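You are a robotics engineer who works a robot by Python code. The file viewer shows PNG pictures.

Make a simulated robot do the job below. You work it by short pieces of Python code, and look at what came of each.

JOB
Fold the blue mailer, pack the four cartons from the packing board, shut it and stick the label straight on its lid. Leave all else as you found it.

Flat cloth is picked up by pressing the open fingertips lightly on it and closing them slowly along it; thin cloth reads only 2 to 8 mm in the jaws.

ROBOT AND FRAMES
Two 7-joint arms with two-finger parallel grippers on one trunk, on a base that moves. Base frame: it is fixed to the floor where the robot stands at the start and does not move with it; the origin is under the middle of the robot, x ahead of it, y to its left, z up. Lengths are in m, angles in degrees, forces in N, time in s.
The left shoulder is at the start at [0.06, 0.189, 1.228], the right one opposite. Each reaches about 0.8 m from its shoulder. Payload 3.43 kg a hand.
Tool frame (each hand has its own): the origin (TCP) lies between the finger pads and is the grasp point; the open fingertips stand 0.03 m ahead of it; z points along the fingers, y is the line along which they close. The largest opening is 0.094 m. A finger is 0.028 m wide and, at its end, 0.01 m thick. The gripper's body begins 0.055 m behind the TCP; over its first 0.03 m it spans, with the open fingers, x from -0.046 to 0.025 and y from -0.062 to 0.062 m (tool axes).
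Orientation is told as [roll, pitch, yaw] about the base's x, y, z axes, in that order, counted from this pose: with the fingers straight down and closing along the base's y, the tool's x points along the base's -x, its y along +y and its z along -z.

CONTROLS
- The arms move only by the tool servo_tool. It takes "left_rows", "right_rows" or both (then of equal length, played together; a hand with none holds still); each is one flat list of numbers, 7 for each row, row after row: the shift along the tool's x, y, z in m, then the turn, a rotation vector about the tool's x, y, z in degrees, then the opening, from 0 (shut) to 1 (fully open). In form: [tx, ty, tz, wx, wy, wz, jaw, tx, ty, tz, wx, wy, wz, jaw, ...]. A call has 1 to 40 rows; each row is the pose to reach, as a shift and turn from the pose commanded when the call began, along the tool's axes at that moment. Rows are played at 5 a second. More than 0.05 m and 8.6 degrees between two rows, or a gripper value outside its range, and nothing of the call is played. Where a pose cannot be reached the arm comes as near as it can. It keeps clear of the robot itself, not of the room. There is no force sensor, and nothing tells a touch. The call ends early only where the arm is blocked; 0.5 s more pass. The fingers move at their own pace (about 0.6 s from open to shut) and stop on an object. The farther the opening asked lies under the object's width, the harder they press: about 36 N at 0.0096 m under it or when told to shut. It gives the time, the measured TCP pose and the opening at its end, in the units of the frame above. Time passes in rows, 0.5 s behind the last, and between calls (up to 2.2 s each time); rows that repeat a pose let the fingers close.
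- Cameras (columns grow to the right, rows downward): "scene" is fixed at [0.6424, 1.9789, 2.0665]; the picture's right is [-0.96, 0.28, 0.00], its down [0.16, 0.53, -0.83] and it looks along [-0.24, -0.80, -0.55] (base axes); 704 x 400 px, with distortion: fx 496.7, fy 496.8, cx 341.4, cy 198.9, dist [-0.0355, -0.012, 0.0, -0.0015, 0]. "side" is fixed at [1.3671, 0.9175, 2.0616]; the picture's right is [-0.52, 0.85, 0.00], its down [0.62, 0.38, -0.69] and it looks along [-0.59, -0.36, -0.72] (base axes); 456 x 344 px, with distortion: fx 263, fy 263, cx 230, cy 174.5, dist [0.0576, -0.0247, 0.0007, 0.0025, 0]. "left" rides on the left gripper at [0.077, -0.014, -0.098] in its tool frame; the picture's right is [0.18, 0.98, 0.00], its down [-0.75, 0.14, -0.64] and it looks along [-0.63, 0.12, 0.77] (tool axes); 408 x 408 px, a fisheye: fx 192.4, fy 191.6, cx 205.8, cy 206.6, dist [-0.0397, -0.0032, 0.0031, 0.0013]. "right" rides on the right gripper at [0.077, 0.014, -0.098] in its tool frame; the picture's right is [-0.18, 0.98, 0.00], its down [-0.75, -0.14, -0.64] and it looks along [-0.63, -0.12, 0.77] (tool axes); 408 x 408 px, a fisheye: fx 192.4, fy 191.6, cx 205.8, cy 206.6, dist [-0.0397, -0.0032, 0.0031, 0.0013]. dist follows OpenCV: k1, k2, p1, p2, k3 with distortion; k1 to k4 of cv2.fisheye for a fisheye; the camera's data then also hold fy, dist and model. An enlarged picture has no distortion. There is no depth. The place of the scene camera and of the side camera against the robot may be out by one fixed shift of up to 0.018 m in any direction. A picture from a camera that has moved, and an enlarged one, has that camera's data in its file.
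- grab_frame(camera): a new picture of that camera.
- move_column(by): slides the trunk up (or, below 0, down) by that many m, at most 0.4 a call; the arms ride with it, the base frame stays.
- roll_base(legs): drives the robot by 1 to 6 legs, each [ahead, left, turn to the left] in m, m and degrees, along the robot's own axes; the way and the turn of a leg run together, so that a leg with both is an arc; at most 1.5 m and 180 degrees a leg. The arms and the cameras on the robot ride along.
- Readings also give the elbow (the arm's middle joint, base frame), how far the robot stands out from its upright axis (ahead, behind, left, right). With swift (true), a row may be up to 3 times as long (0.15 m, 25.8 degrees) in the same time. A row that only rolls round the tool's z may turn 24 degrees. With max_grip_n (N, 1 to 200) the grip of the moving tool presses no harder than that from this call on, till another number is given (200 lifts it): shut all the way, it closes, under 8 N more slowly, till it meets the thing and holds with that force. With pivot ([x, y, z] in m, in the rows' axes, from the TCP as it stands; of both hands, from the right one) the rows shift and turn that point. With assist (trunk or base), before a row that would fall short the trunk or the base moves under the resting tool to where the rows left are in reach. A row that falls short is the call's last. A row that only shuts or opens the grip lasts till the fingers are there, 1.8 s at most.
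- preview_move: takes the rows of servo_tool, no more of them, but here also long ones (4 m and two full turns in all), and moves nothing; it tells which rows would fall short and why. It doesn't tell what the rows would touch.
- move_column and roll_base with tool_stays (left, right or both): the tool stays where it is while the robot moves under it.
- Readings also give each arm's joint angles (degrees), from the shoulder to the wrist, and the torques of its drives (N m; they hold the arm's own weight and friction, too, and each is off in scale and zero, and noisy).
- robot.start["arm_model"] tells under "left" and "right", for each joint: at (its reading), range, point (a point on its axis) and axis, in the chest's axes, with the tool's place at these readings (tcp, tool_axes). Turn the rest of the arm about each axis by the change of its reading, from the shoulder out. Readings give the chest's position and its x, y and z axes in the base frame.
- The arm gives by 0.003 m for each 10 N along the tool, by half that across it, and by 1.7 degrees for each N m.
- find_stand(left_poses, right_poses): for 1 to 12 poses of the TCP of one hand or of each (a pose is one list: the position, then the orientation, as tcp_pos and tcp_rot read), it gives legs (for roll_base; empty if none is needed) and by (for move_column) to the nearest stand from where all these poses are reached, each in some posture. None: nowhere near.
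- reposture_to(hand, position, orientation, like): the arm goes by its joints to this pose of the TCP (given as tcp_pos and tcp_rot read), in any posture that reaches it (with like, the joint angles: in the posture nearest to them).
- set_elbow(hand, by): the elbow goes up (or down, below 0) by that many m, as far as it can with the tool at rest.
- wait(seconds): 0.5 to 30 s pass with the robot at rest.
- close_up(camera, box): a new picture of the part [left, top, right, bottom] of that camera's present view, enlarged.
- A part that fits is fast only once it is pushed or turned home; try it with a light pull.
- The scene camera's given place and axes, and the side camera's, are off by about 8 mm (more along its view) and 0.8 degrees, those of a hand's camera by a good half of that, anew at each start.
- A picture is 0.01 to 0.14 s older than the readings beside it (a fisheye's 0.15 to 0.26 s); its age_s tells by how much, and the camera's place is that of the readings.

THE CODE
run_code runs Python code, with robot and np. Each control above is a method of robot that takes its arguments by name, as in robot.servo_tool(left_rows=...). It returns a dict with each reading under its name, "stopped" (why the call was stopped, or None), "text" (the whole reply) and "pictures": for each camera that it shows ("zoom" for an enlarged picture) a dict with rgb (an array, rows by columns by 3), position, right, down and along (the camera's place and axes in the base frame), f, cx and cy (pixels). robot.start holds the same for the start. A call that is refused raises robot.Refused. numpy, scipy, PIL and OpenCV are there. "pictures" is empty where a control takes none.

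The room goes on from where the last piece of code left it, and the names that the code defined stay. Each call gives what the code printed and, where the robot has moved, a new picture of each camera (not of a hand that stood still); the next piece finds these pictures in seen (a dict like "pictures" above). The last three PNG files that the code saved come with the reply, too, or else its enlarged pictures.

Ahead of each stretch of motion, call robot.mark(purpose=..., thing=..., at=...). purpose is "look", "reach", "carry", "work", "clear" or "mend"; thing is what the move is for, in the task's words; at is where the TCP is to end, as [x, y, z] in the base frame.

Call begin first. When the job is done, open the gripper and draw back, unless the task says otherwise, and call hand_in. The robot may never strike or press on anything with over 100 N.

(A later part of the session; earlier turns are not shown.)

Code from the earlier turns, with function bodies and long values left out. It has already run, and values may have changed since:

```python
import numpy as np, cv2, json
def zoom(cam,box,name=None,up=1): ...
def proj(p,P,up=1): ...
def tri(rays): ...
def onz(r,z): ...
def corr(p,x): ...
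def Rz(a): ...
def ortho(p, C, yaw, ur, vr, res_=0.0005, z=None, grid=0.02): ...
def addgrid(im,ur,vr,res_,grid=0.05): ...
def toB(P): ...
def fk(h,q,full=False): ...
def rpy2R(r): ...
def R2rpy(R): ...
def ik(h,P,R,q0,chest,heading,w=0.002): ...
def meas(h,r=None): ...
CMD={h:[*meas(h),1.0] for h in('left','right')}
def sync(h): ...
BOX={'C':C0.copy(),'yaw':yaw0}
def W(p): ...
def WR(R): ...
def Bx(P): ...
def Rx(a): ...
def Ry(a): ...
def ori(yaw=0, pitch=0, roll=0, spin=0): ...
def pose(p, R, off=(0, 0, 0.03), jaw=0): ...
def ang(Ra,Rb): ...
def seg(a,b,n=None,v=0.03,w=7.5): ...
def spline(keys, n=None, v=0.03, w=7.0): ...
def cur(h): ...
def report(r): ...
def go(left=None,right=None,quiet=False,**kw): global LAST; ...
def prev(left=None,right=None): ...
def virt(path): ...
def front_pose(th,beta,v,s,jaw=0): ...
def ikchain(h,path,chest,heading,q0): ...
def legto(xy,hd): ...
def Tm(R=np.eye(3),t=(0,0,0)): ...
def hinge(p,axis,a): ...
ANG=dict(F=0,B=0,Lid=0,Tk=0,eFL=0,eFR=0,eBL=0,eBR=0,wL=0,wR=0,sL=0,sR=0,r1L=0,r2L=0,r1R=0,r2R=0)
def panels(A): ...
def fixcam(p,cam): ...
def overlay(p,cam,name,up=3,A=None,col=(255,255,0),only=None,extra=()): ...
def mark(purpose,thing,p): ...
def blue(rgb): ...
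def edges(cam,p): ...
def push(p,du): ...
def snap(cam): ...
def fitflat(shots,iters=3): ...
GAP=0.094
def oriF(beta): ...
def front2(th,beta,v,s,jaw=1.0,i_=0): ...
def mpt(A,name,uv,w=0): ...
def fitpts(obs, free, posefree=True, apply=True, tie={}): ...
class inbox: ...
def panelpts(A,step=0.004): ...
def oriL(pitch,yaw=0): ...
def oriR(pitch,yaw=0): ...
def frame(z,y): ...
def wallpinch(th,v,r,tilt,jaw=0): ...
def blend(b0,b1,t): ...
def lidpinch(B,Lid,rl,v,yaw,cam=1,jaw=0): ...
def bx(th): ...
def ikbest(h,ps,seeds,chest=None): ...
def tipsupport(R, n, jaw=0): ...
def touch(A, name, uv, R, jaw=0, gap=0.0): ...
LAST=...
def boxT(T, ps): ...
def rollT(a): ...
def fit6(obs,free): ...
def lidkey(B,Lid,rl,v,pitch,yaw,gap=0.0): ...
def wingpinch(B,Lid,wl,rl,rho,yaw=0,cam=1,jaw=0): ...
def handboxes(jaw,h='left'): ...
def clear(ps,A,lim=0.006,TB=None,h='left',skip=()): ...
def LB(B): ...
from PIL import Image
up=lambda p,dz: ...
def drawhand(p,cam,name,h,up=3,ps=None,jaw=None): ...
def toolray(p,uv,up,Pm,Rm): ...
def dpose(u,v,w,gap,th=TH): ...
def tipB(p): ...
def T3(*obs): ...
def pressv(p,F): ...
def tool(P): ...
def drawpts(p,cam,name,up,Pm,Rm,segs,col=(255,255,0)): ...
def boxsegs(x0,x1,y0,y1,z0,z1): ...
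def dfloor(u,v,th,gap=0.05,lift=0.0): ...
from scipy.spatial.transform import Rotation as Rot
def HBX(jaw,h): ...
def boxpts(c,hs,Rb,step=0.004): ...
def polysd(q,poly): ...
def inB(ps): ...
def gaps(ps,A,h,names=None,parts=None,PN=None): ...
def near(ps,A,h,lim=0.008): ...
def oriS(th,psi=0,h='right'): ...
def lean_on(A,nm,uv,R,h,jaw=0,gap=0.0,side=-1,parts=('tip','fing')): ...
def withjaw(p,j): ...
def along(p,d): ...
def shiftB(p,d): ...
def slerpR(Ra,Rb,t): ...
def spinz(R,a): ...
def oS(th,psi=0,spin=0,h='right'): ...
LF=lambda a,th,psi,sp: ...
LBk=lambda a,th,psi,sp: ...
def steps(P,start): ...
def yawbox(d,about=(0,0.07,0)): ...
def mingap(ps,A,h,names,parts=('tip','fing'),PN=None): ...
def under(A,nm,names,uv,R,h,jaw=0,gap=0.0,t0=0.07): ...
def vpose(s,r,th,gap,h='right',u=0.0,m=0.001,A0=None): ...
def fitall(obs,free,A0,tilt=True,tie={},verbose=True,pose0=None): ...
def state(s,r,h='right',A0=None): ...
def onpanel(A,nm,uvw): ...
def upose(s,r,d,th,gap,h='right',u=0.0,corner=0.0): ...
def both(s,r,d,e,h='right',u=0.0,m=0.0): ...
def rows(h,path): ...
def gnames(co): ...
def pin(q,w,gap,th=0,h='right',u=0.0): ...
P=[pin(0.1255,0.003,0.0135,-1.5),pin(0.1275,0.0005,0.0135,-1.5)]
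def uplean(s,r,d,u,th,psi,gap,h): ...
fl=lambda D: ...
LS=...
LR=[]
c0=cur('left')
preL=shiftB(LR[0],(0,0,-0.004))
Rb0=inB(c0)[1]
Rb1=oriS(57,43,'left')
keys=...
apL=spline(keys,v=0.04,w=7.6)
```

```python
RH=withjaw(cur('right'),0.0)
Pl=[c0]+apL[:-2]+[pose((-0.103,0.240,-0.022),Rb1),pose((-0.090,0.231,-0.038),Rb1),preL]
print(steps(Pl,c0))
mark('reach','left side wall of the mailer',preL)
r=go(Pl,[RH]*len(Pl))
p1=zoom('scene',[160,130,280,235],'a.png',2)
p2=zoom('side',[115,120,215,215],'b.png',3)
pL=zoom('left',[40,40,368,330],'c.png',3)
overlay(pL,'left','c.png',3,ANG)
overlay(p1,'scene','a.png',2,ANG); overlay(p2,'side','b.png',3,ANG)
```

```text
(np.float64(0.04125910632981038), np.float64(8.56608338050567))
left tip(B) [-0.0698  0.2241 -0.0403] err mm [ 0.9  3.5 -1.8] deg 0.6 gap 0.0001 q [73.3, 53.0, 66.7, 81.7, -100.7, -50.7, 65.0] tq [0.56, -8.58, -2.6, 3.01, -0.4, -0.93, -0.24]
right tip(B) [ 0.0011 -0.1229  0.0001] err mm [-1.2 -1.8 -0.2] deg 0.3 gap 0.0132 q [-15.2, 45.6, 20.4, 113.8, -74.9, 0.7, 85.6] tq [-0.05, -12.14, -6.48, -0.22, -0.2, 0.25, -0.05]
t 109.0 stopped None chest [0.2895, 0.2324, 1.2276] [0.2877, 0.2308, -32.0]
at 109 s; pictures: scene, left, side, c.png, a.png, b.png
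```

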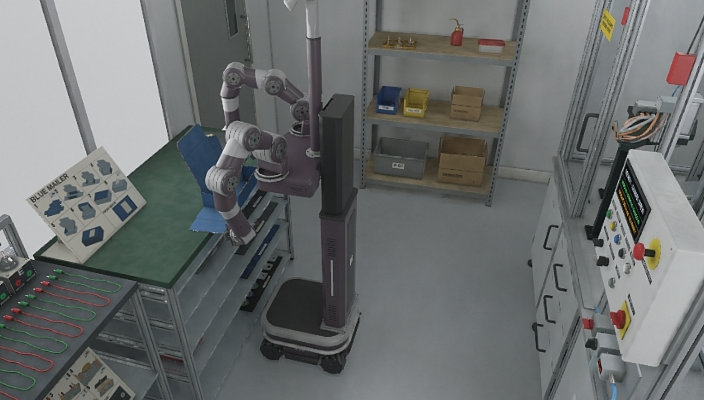

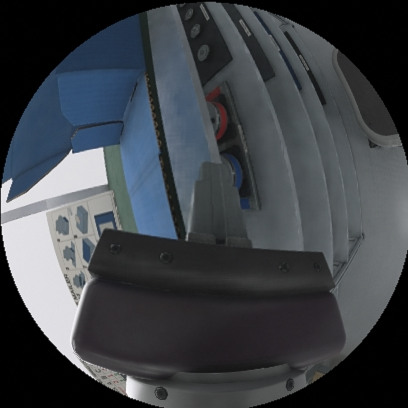

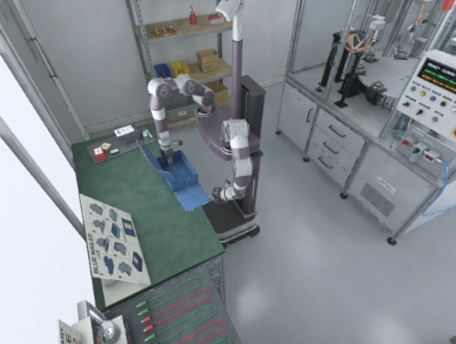

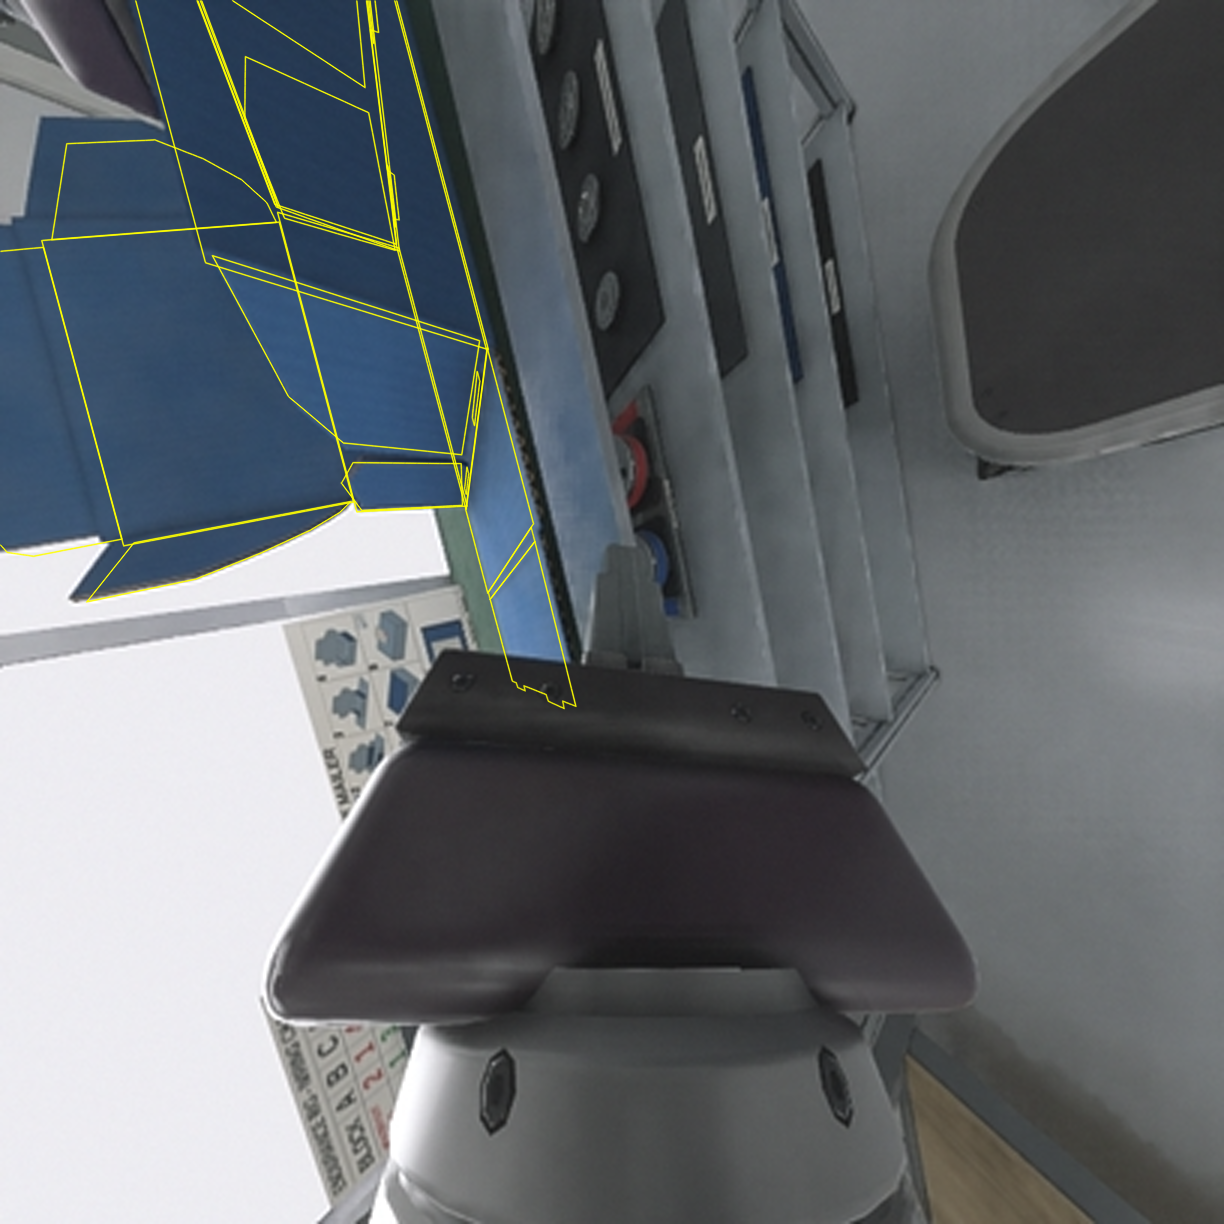

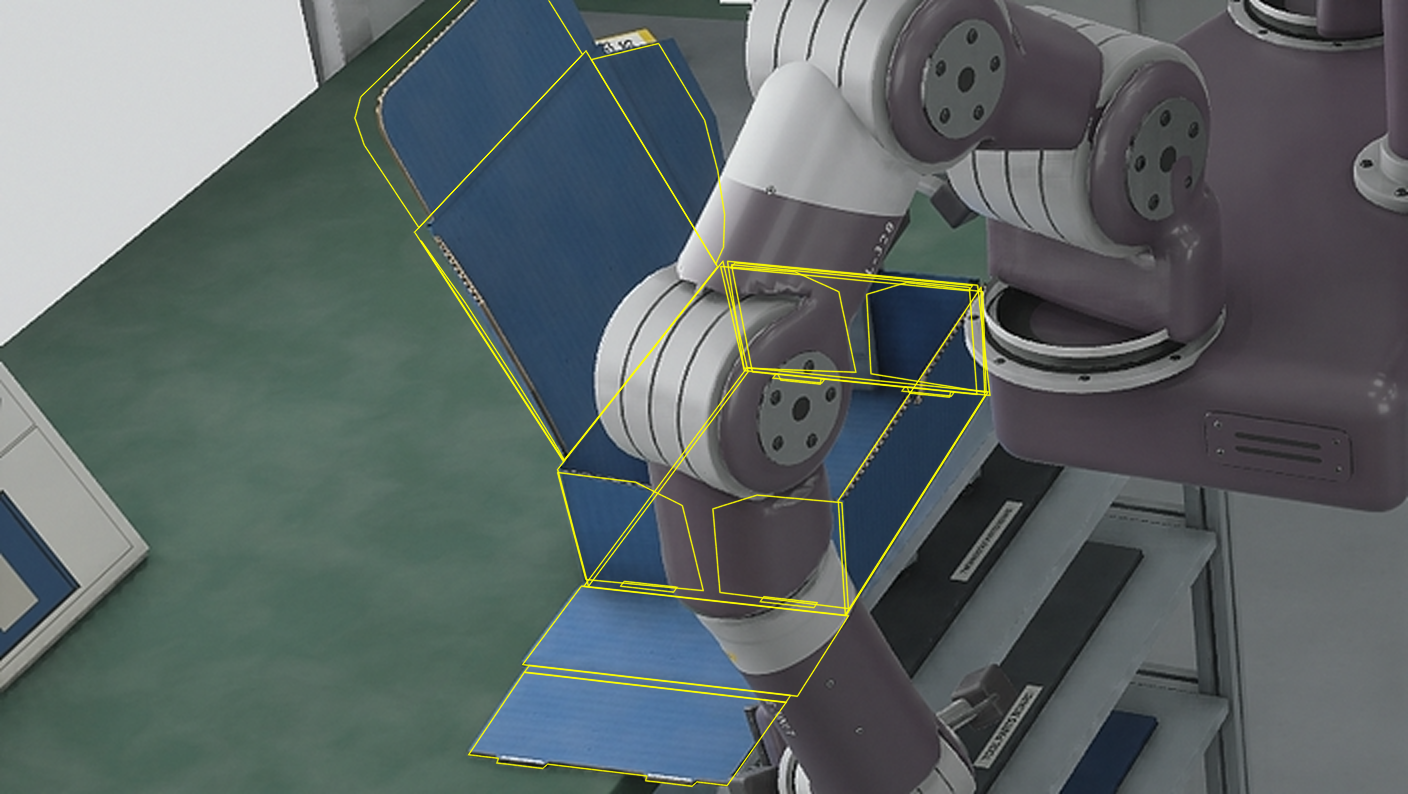

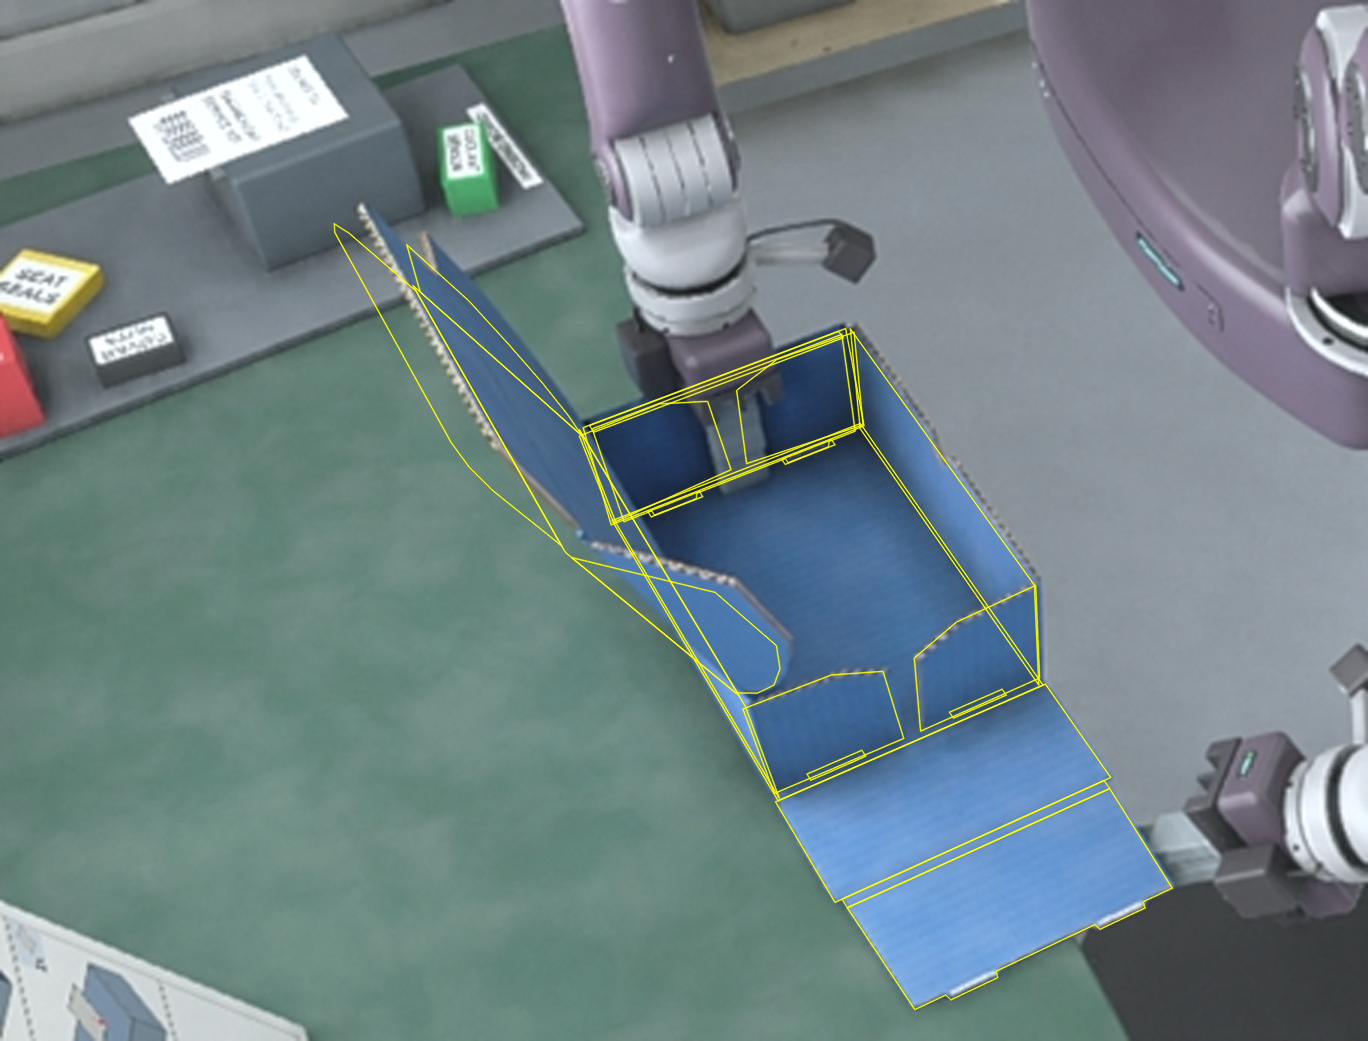

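```python
for h,j in (('left',0.0),('right',0.0)): CMD[h]=(*meas(h),j)
ANG.update(F=85.5,B=88.3,Lid=-19.5)
def uplean(s,r,d,u,th,psi,gap,h):
    S='R' if h=='right' else 'L'; sg=-1 if h=='right' else 1
    A=state(s,r,h); PN=panels(A); T=PN['i'+S][1]; c=onpanel(A,'i'+S,(u,sg*(0.207+d),-0.0015)); n=-T[:3,2]; t=0.06; R=oriS(th,psi,h)
    for _ in range(60):
        ps=pose(c+n*t,R,off=(0,-sg*(gap/2+0.0045),0.03),jaw=gap/GAP); dd=mingap(ps,A,h,['i'+S,'r'+S,'s'+S],PN=PN)
        if abs(dd)<1e-4: break
        t-=min(dd,0.015)
    return ps,A
LS=[(8,6,0.016,-0.069,58,42,0),(18,13,0.020,-0.066,59,38,0),(29,21,0.025,-0.057,60,32,0.004),(40,28,0.029,-0.043,61,25,0.016),(51,35,0.031,-0.027,62,17.5,0.030),(62,42,0.033,-0.012,62,9.5,0.044),(73,48,0.034,-0.002,62,2,0.056),(83,53,0.035,0,60,0,0.064)]
LR=[]
for a in LS:
    ps,A=uplean(*a,'left'); LR.append(ps); print(a,tipB(ps),fl(near(ps,A,'left',0.012)))
LR.append(both(89,62,0.037,0.029,'left',m=0.003)[0])
print(steps(LR,cur('left')),prev(left=LR))
mark('work','left side wall of the mailer',LR[-1])
r=go(left=LR)
A=state(89,62,'left')
p1=zoom('scene',[160,130,280,235],'a.png',2)
p2=zoom('side',[140,150,215,215],'b.png',3)
pL=zoom('left',[70,40,330,290],'c.png',3)
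overlay(pL,'left','c.png',3,A,only=['sL','rL','iL','F'])
overlay(p1,'scene','a.png',2,A,only=['sL','rL','iL','F','base']); overlay(p2,'side','b.png',3,A,only=['sL','rL','iL','F','base'])
```

```text
(8, 6, 0.016, -0.069, 58, 42, 0) [-0.0706  0.2286 -0.0103] {'iL/tip': 7.8, 'iL/fing': 0.0}
(18, 13, 0.02, -0.066, 59, 38, 0) [-0.0674  0.2284  0.0204] {'iL/tip': 3.1, 'iL/fing': 0.0}
(29, 21, 0.025, -0.057, 60, 32, 0.004) [-0.0587  0.2229  0.0469] {'iL/tip': 0.0, 'iL/fing': 2.4}
(40, 28, 0.029, -0.043, 61, 25, 0.016) [-0.0456  0.2118  0.0661] {'iL/tip': -0.0, 'iL/fing': 10.0}
(51, 35, 0.031, -0.027, 62, 17.5, 0.03) [-0.0298  0.1927  0.0783] {'iL/tip': -0.0}
(62, 42, 0.033, -0.012, 62, 9.5, 0.044) [-0.0141  0.1688  0.0836] {'iL/tip': 0.0}
(73, 48, 0.034, -0.002, 62, 2, 0.056) [-0.0025  0.1441  0.0811] {'iL/tip': 0.0}
(83, 53, 0.035, 0, 60, 0, 0.064) [-0.      0.1248  0.0767] {'sL/tip': 10.5, 'iL/tip': 0.0}
(np.float64(0.03060030229924849), np.float64(8.000000000000002)) every row is in reach
left tip(B) [-0.0016  0.1067  0.0726] err mm [-1.2 -1.7 -1.8] deg 0.6 gap 0.0666 q [24.4, 34.5, 48.0, 97.0, -110.8, -54.5, 91.0] tq [-1.24, -10.13, -4.96, 0.68, 0.67, -0.82, -0.22]
right tip(B) [ 0.0012 -0.1242  0.0004] err mm [ 0.  -1.3  0.3] deg 0.4 gap 0.0133 q [-15.0, 44.6, 22.4, 112.7, -74.9, 0.7, 85.9] tq [-2.43, -12.02, -6.37, 0.08, -0.45, -0.56, -0.34]
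t 111.3 stopped None chest [0.2912, 0.231, 1.2275] [0.2876, 0.2307, -32.0]
at 111 s; pictures: scene, left, side, c.png, a.png, b.png
```

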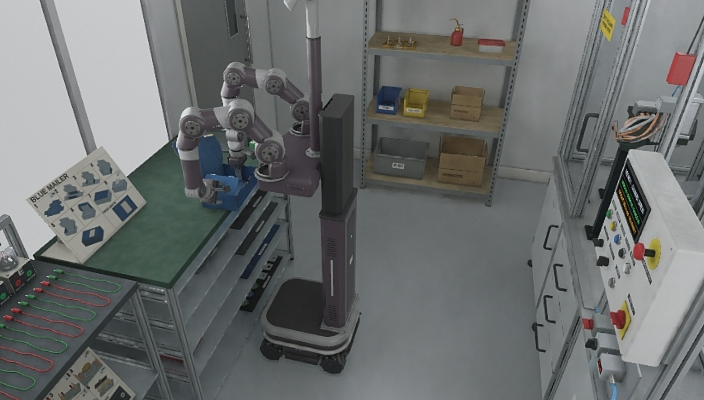

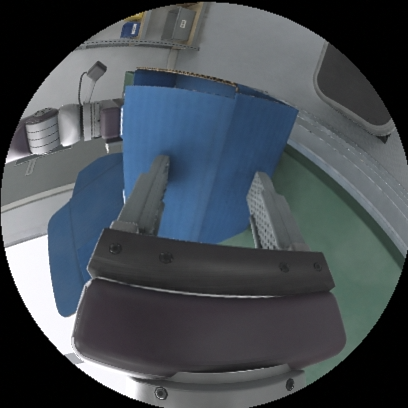

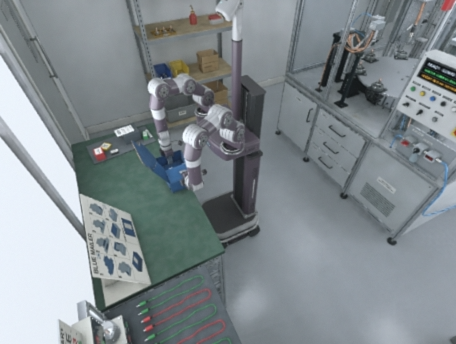

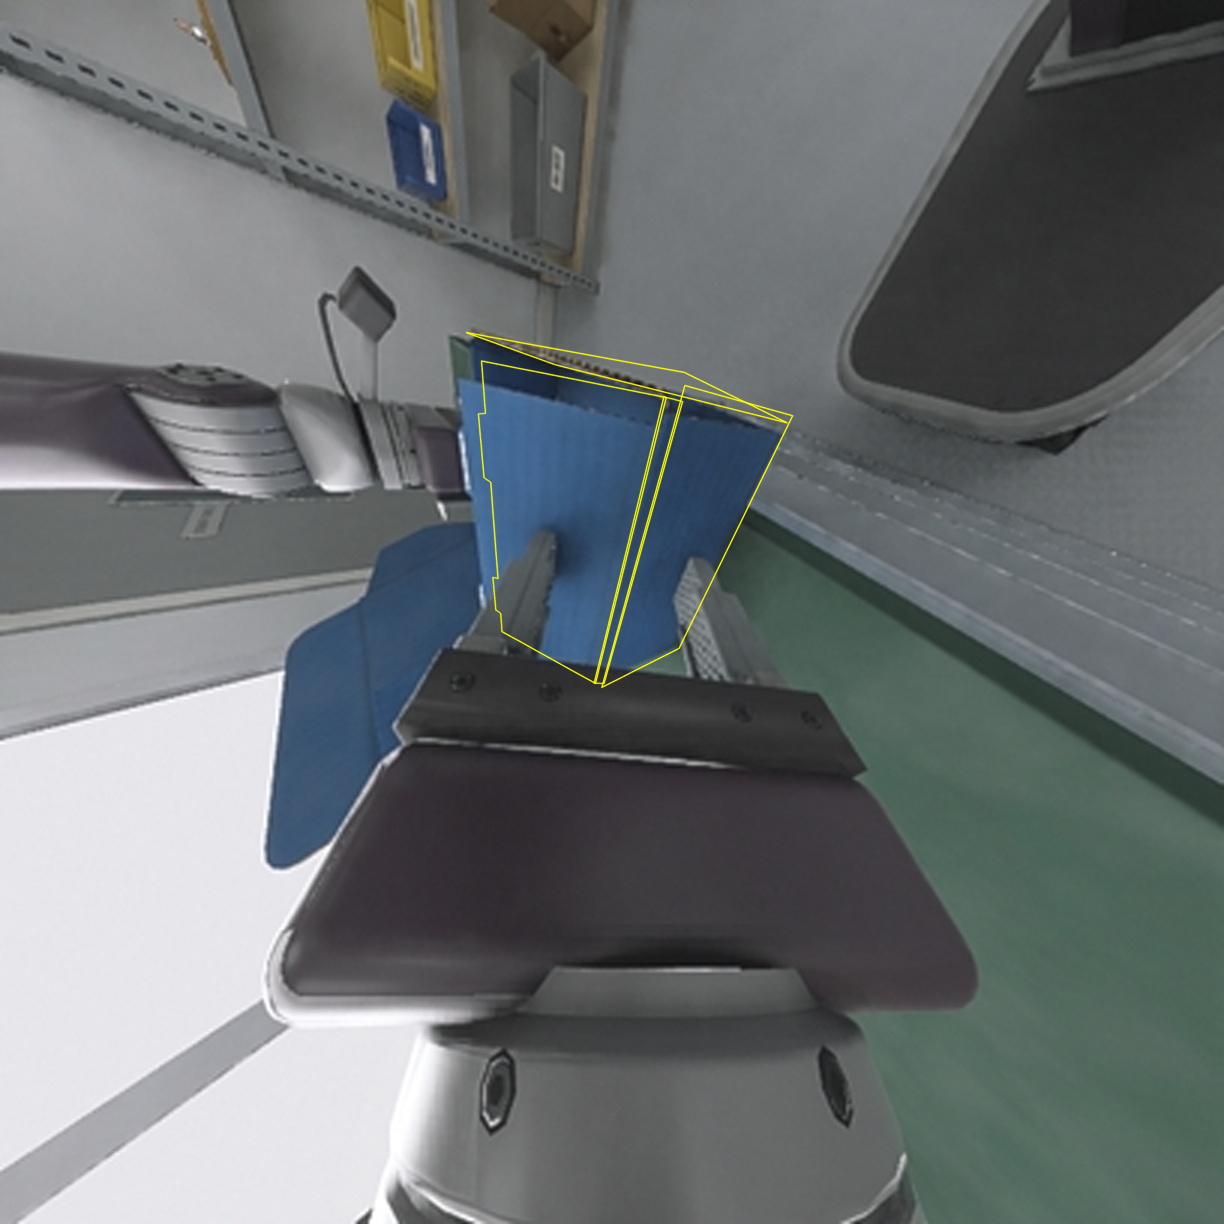

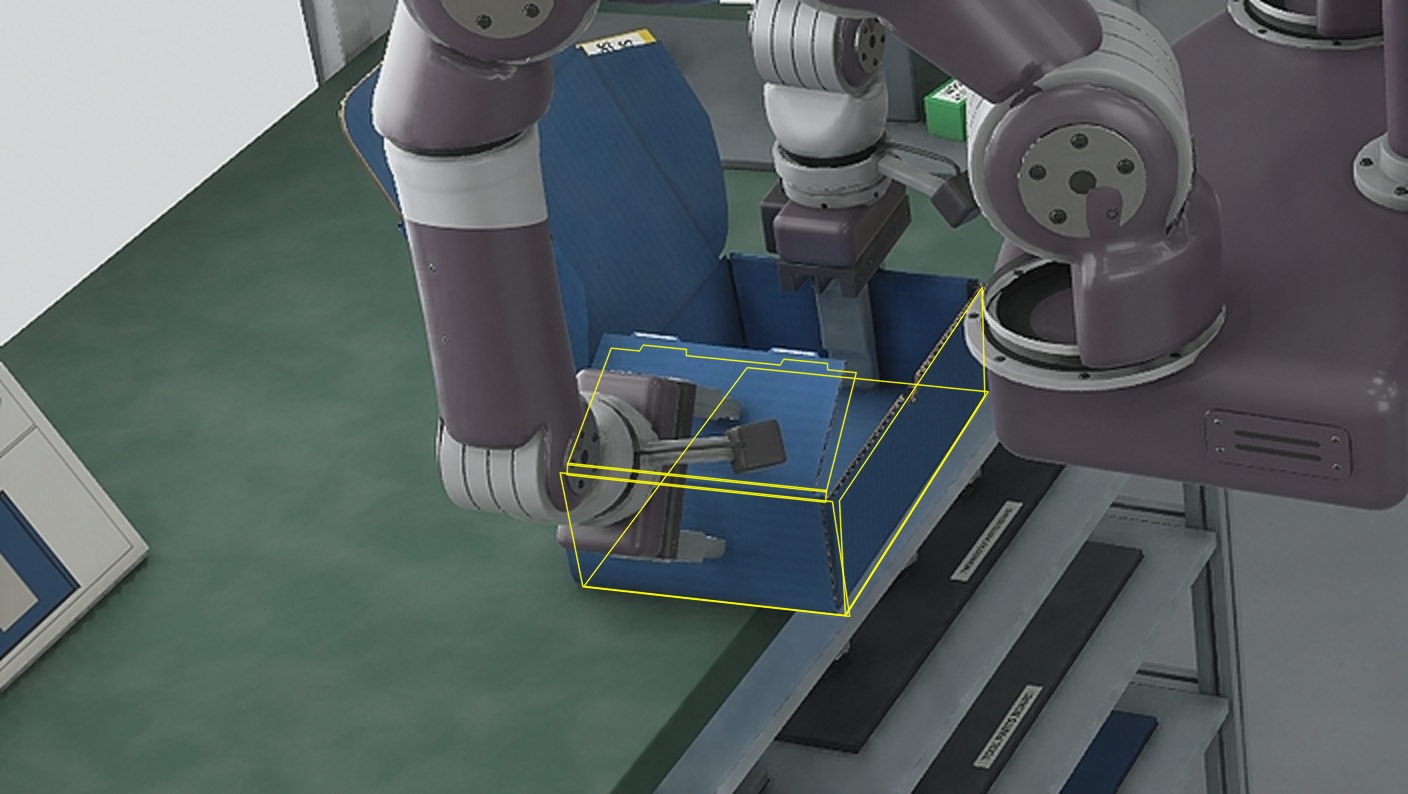

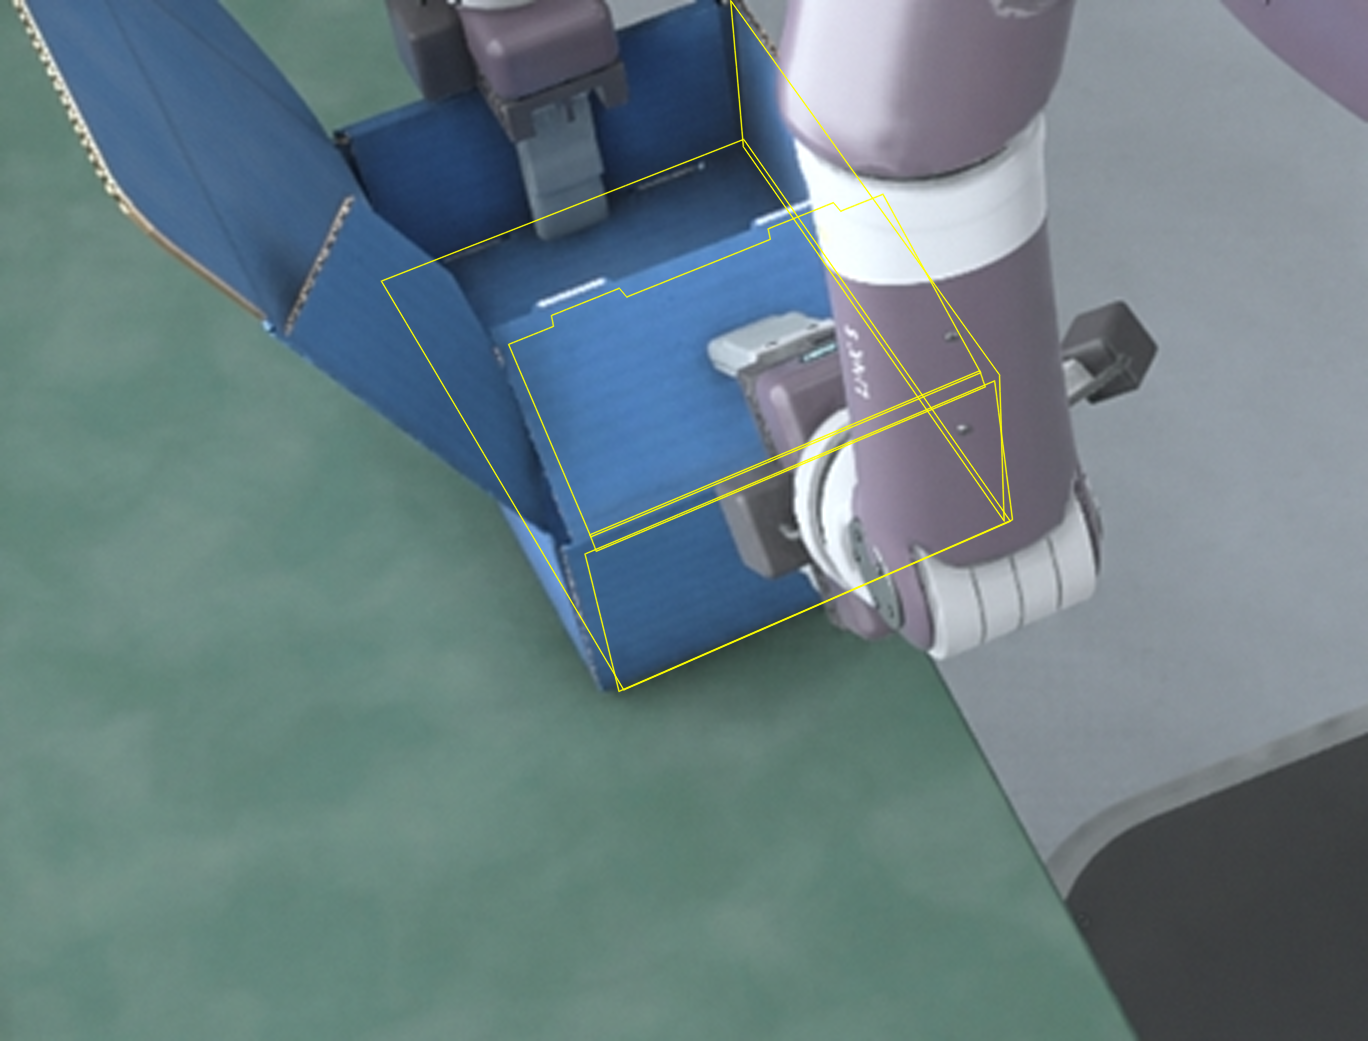

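```python
p1z=zoom('scene',[185,150,235,200],'a.png',2)
p2z=zoom('side',[148,158,183,198],'b.png',3)
pRz=zoom('right',[250,60,408,330],'c.png',3)
```

```text
at 111 s; pictures: a.png, b.png, c.png
```

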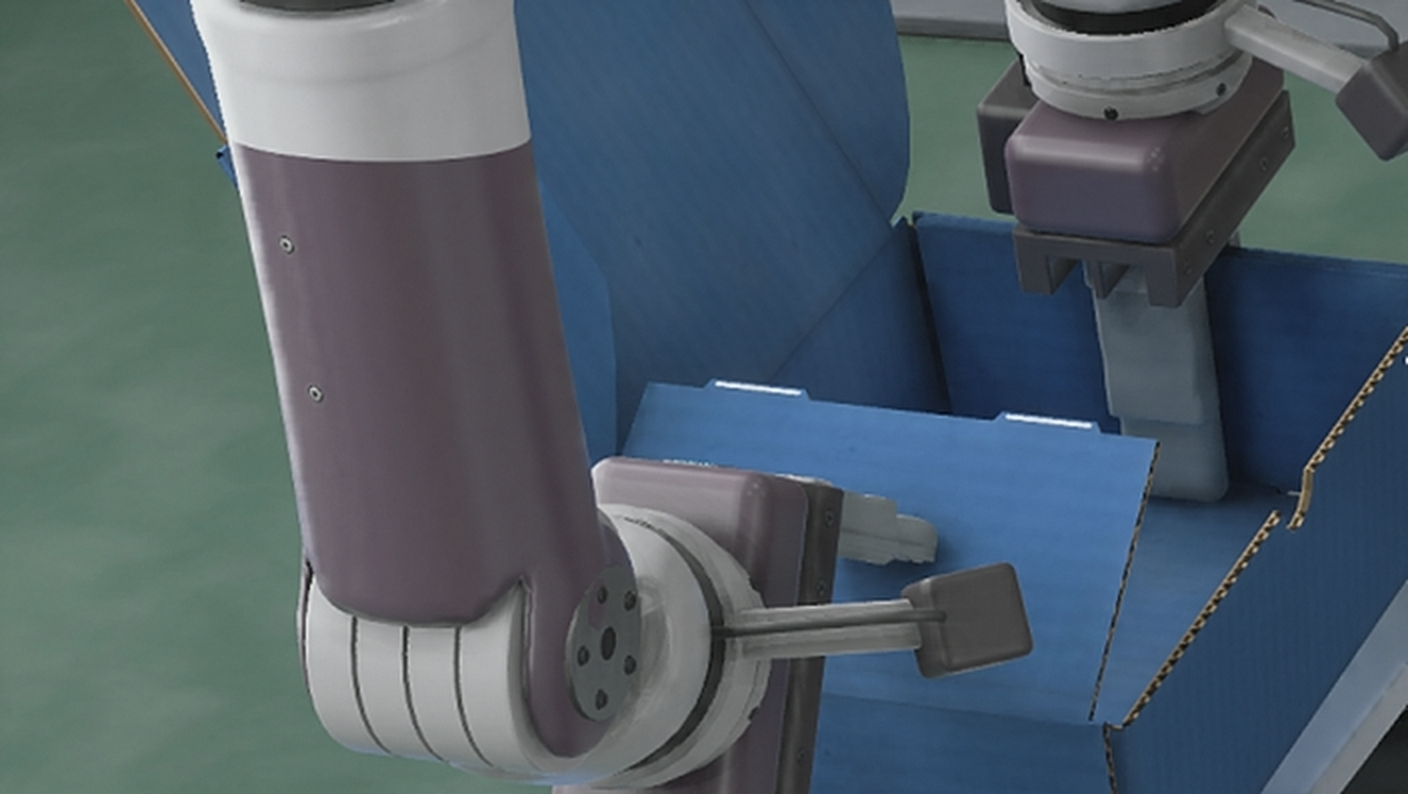

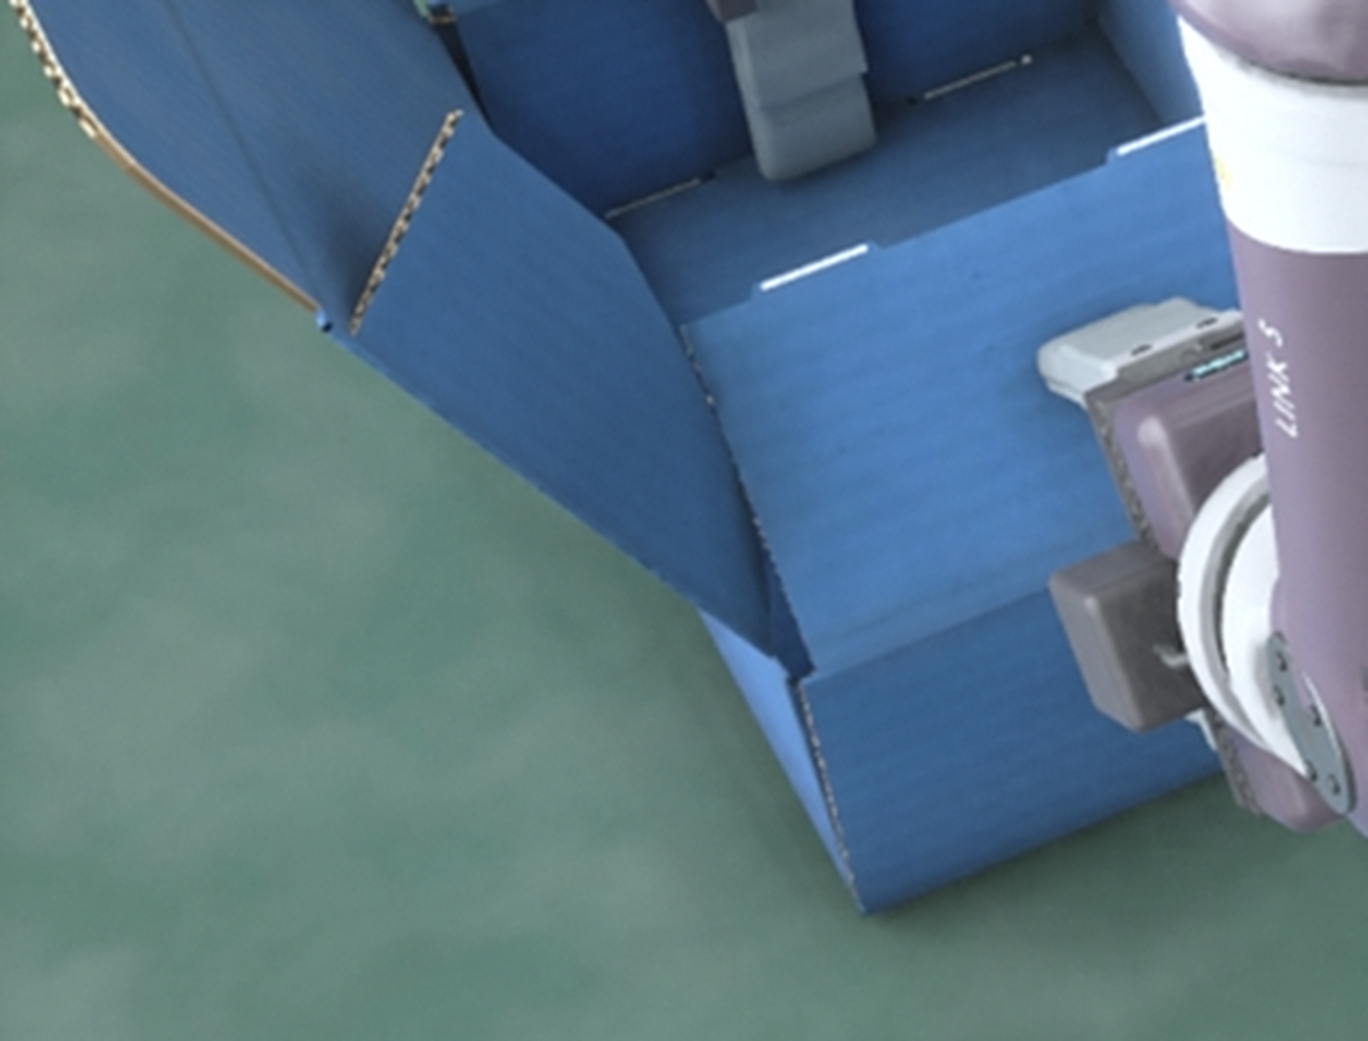

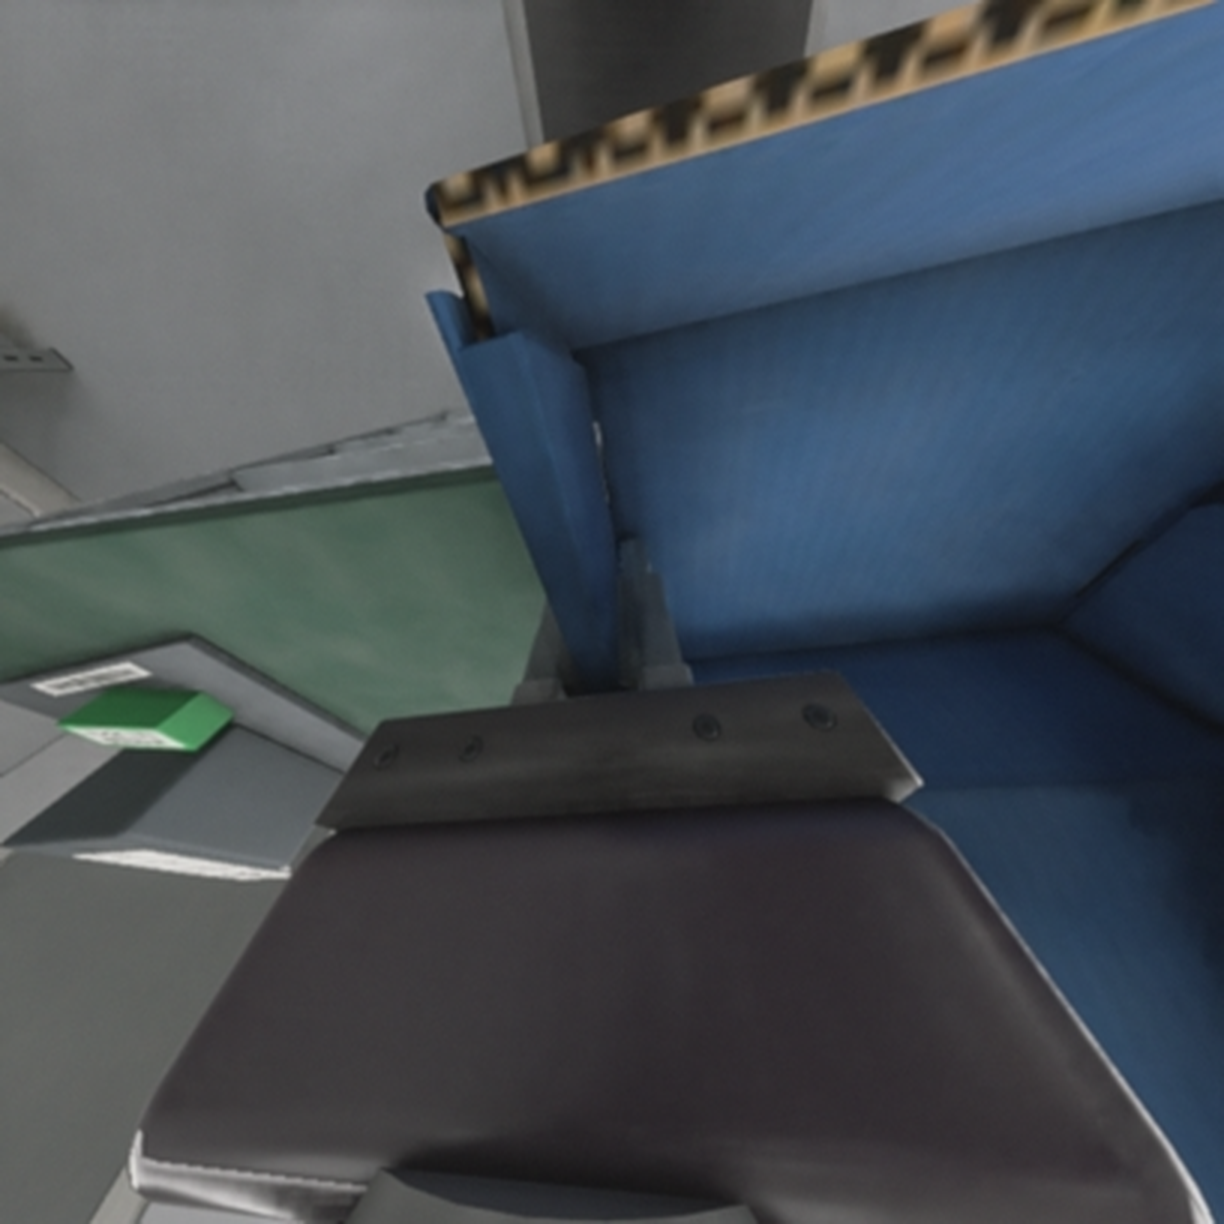

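```python
pR=snap('right'); Image.fromarray(pR['rgb']).resize((1224,1224),Image.BICUBIC).save('c.png')
pL=zoom('left',[110,60,320,260],'b.png',3)
```

```text
at 111 s; pictures: c.png, b.png
```

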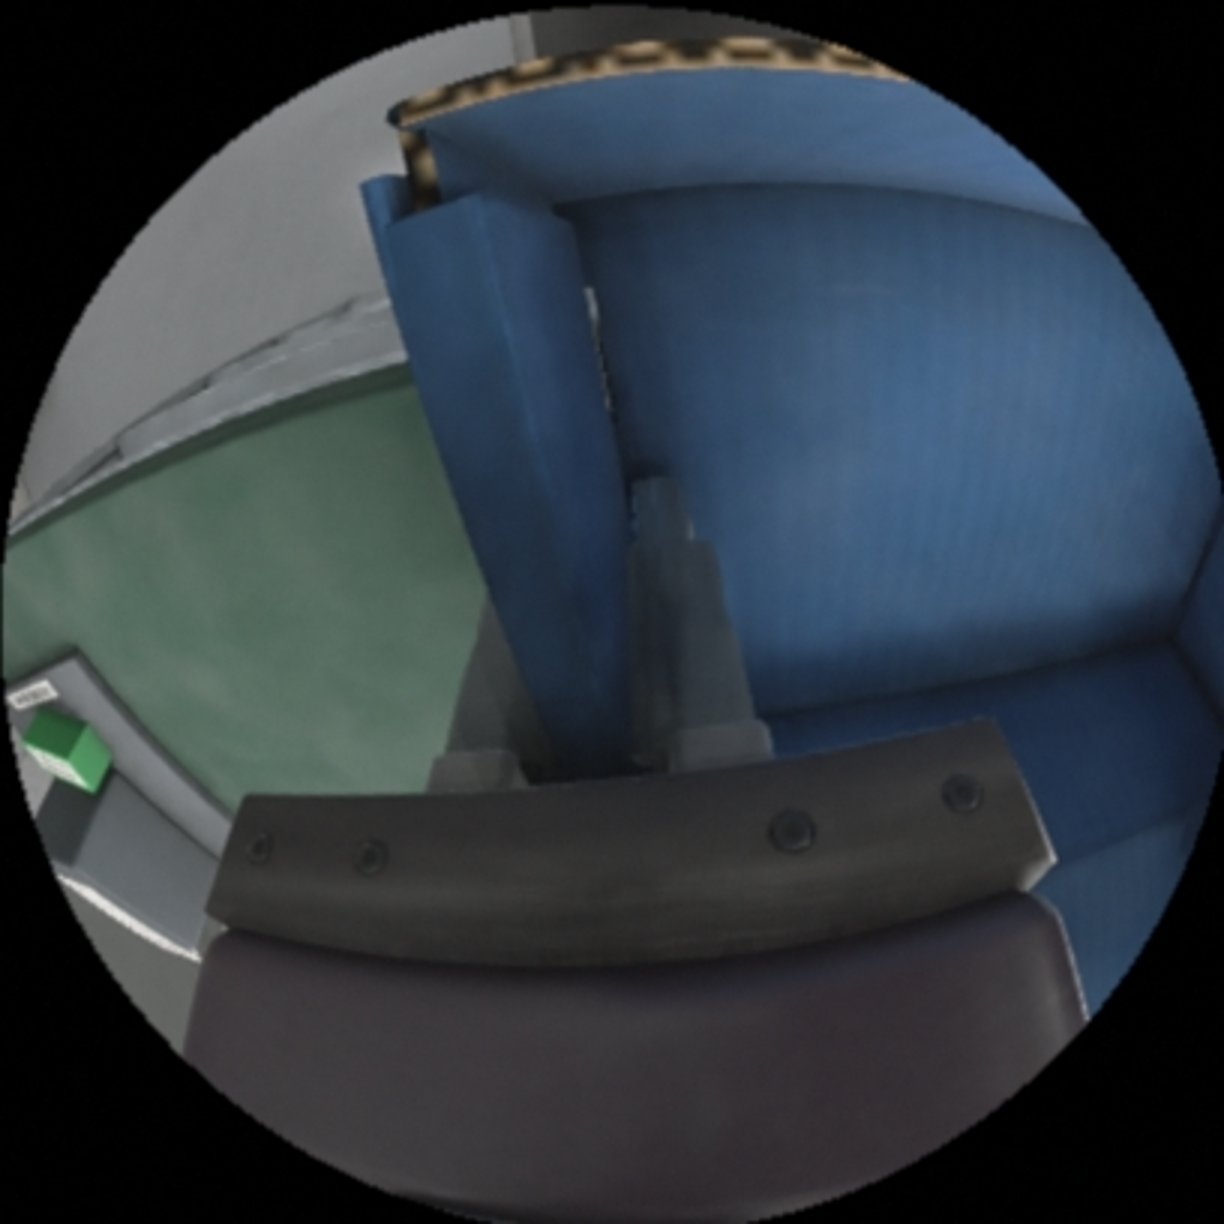

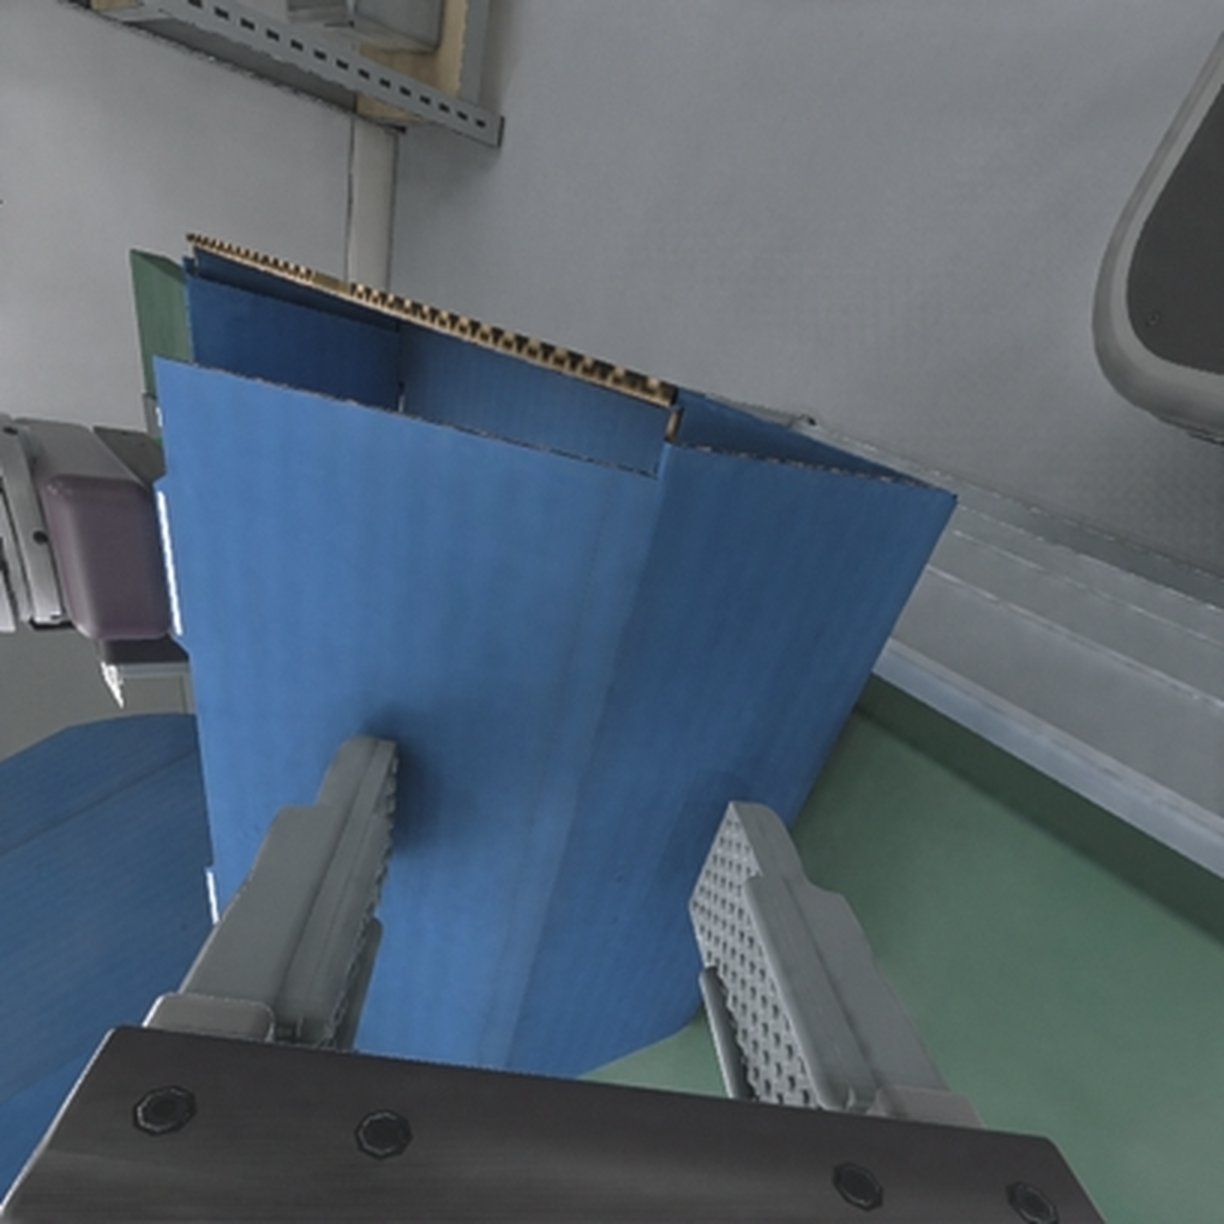

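```python
obs=[(p1z,'scene',2,[('iL',(-0.073,0.283,-0.003),(1156,441)),('iL',(0.073,0.283,-0.003),(649,382)),('sL',(-0.080,0.2005),(1107,724)),('F',(-0.1575,0.12),(1126,724)),('Lid',(0.310,0.112),(221,155)),('base',(0.0785,-0.1225,0.078),(913,213))]),
 (p1,'scene',2,[('sL',(-0.080,0.1225,-0.003),(838,612)),('F',(-0.1575,-0.12),(982,288))]),
 (p2z,'side',3,[('iL',(0.073,0.283,-0.003),(686,326)),('sL',(0.080,0.2005),(795,680)),('sL',(0.080,0.1225,-0.003),(866,912)),('Lid',(0.310,0.112),(323,322)),('wL',(0.279,0.181),(457,112))]),
 (pL,'left',3,[('sL',(-0.080,0.1225,-0.003),(957,497)),('sL',(-0.080,0.2005,-0.003),(667,446)),('iL',(-0.073,0.283,-0.003),(154,356)),('sL',(0.080,0.1225,-0.003),(688,1027)),('F',(-0.1575,-0.12),(189,238)),('F',(-0.1575,0.12),(673,394))])]
A1,Rw,Cw,x=fitall(obs,['F','B','Lid','sL','r1L','wL'],dict(state(89,62,'left'),wL=125),tilt=True,tie={'r2L':'r1L'})
Pm,Rm=meas('left')
for s in (1,-1): print('tip pad corner',np.round(Rw.T@(Pm+Rm@np.array([0,s*0.0333,0.03])-Cw),4))
print('cmd err',np.round(Rw.T@(Pm-cur('left')[0])*1000,1))
```

```text
du,dv mm [ 4.5 -4.6] yaw -1.18 dw -1.6 tilt about u,v [0.57 0.08] {'F': 85.6, 'B': 84.8, 'Lid': -19.8, 'sL': 90.2, 'r1L': 28.1, 'wL': 148.1}
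[[0.3, -1.1], [-0.6, -0.5], [0.4, 0.2], [0.6, -1.1], [1.0, -0.1], [1.2, 2.0], [-0.5, 1.8], [0.6, -1.1], [-2.5, -0.5], [-0.6, 0.6], [-2.3, 0.8], [-0.7, 0.1], [0.0, -0.0], [1.1, 0.5], [1.4, 2.1], [1.1, 1.7], [-1.6, -0.9], [-2.5, -4.7], [0.6, -0.1]]
tip pad corner [-0.0088  0.1311  0.0459]
tip pad corner [-0.0082  0.0928  0.1004]
cmd err [-1.2 -1.7 -1.8]
at 111 s; pictures: none, as the robot has not moved
```

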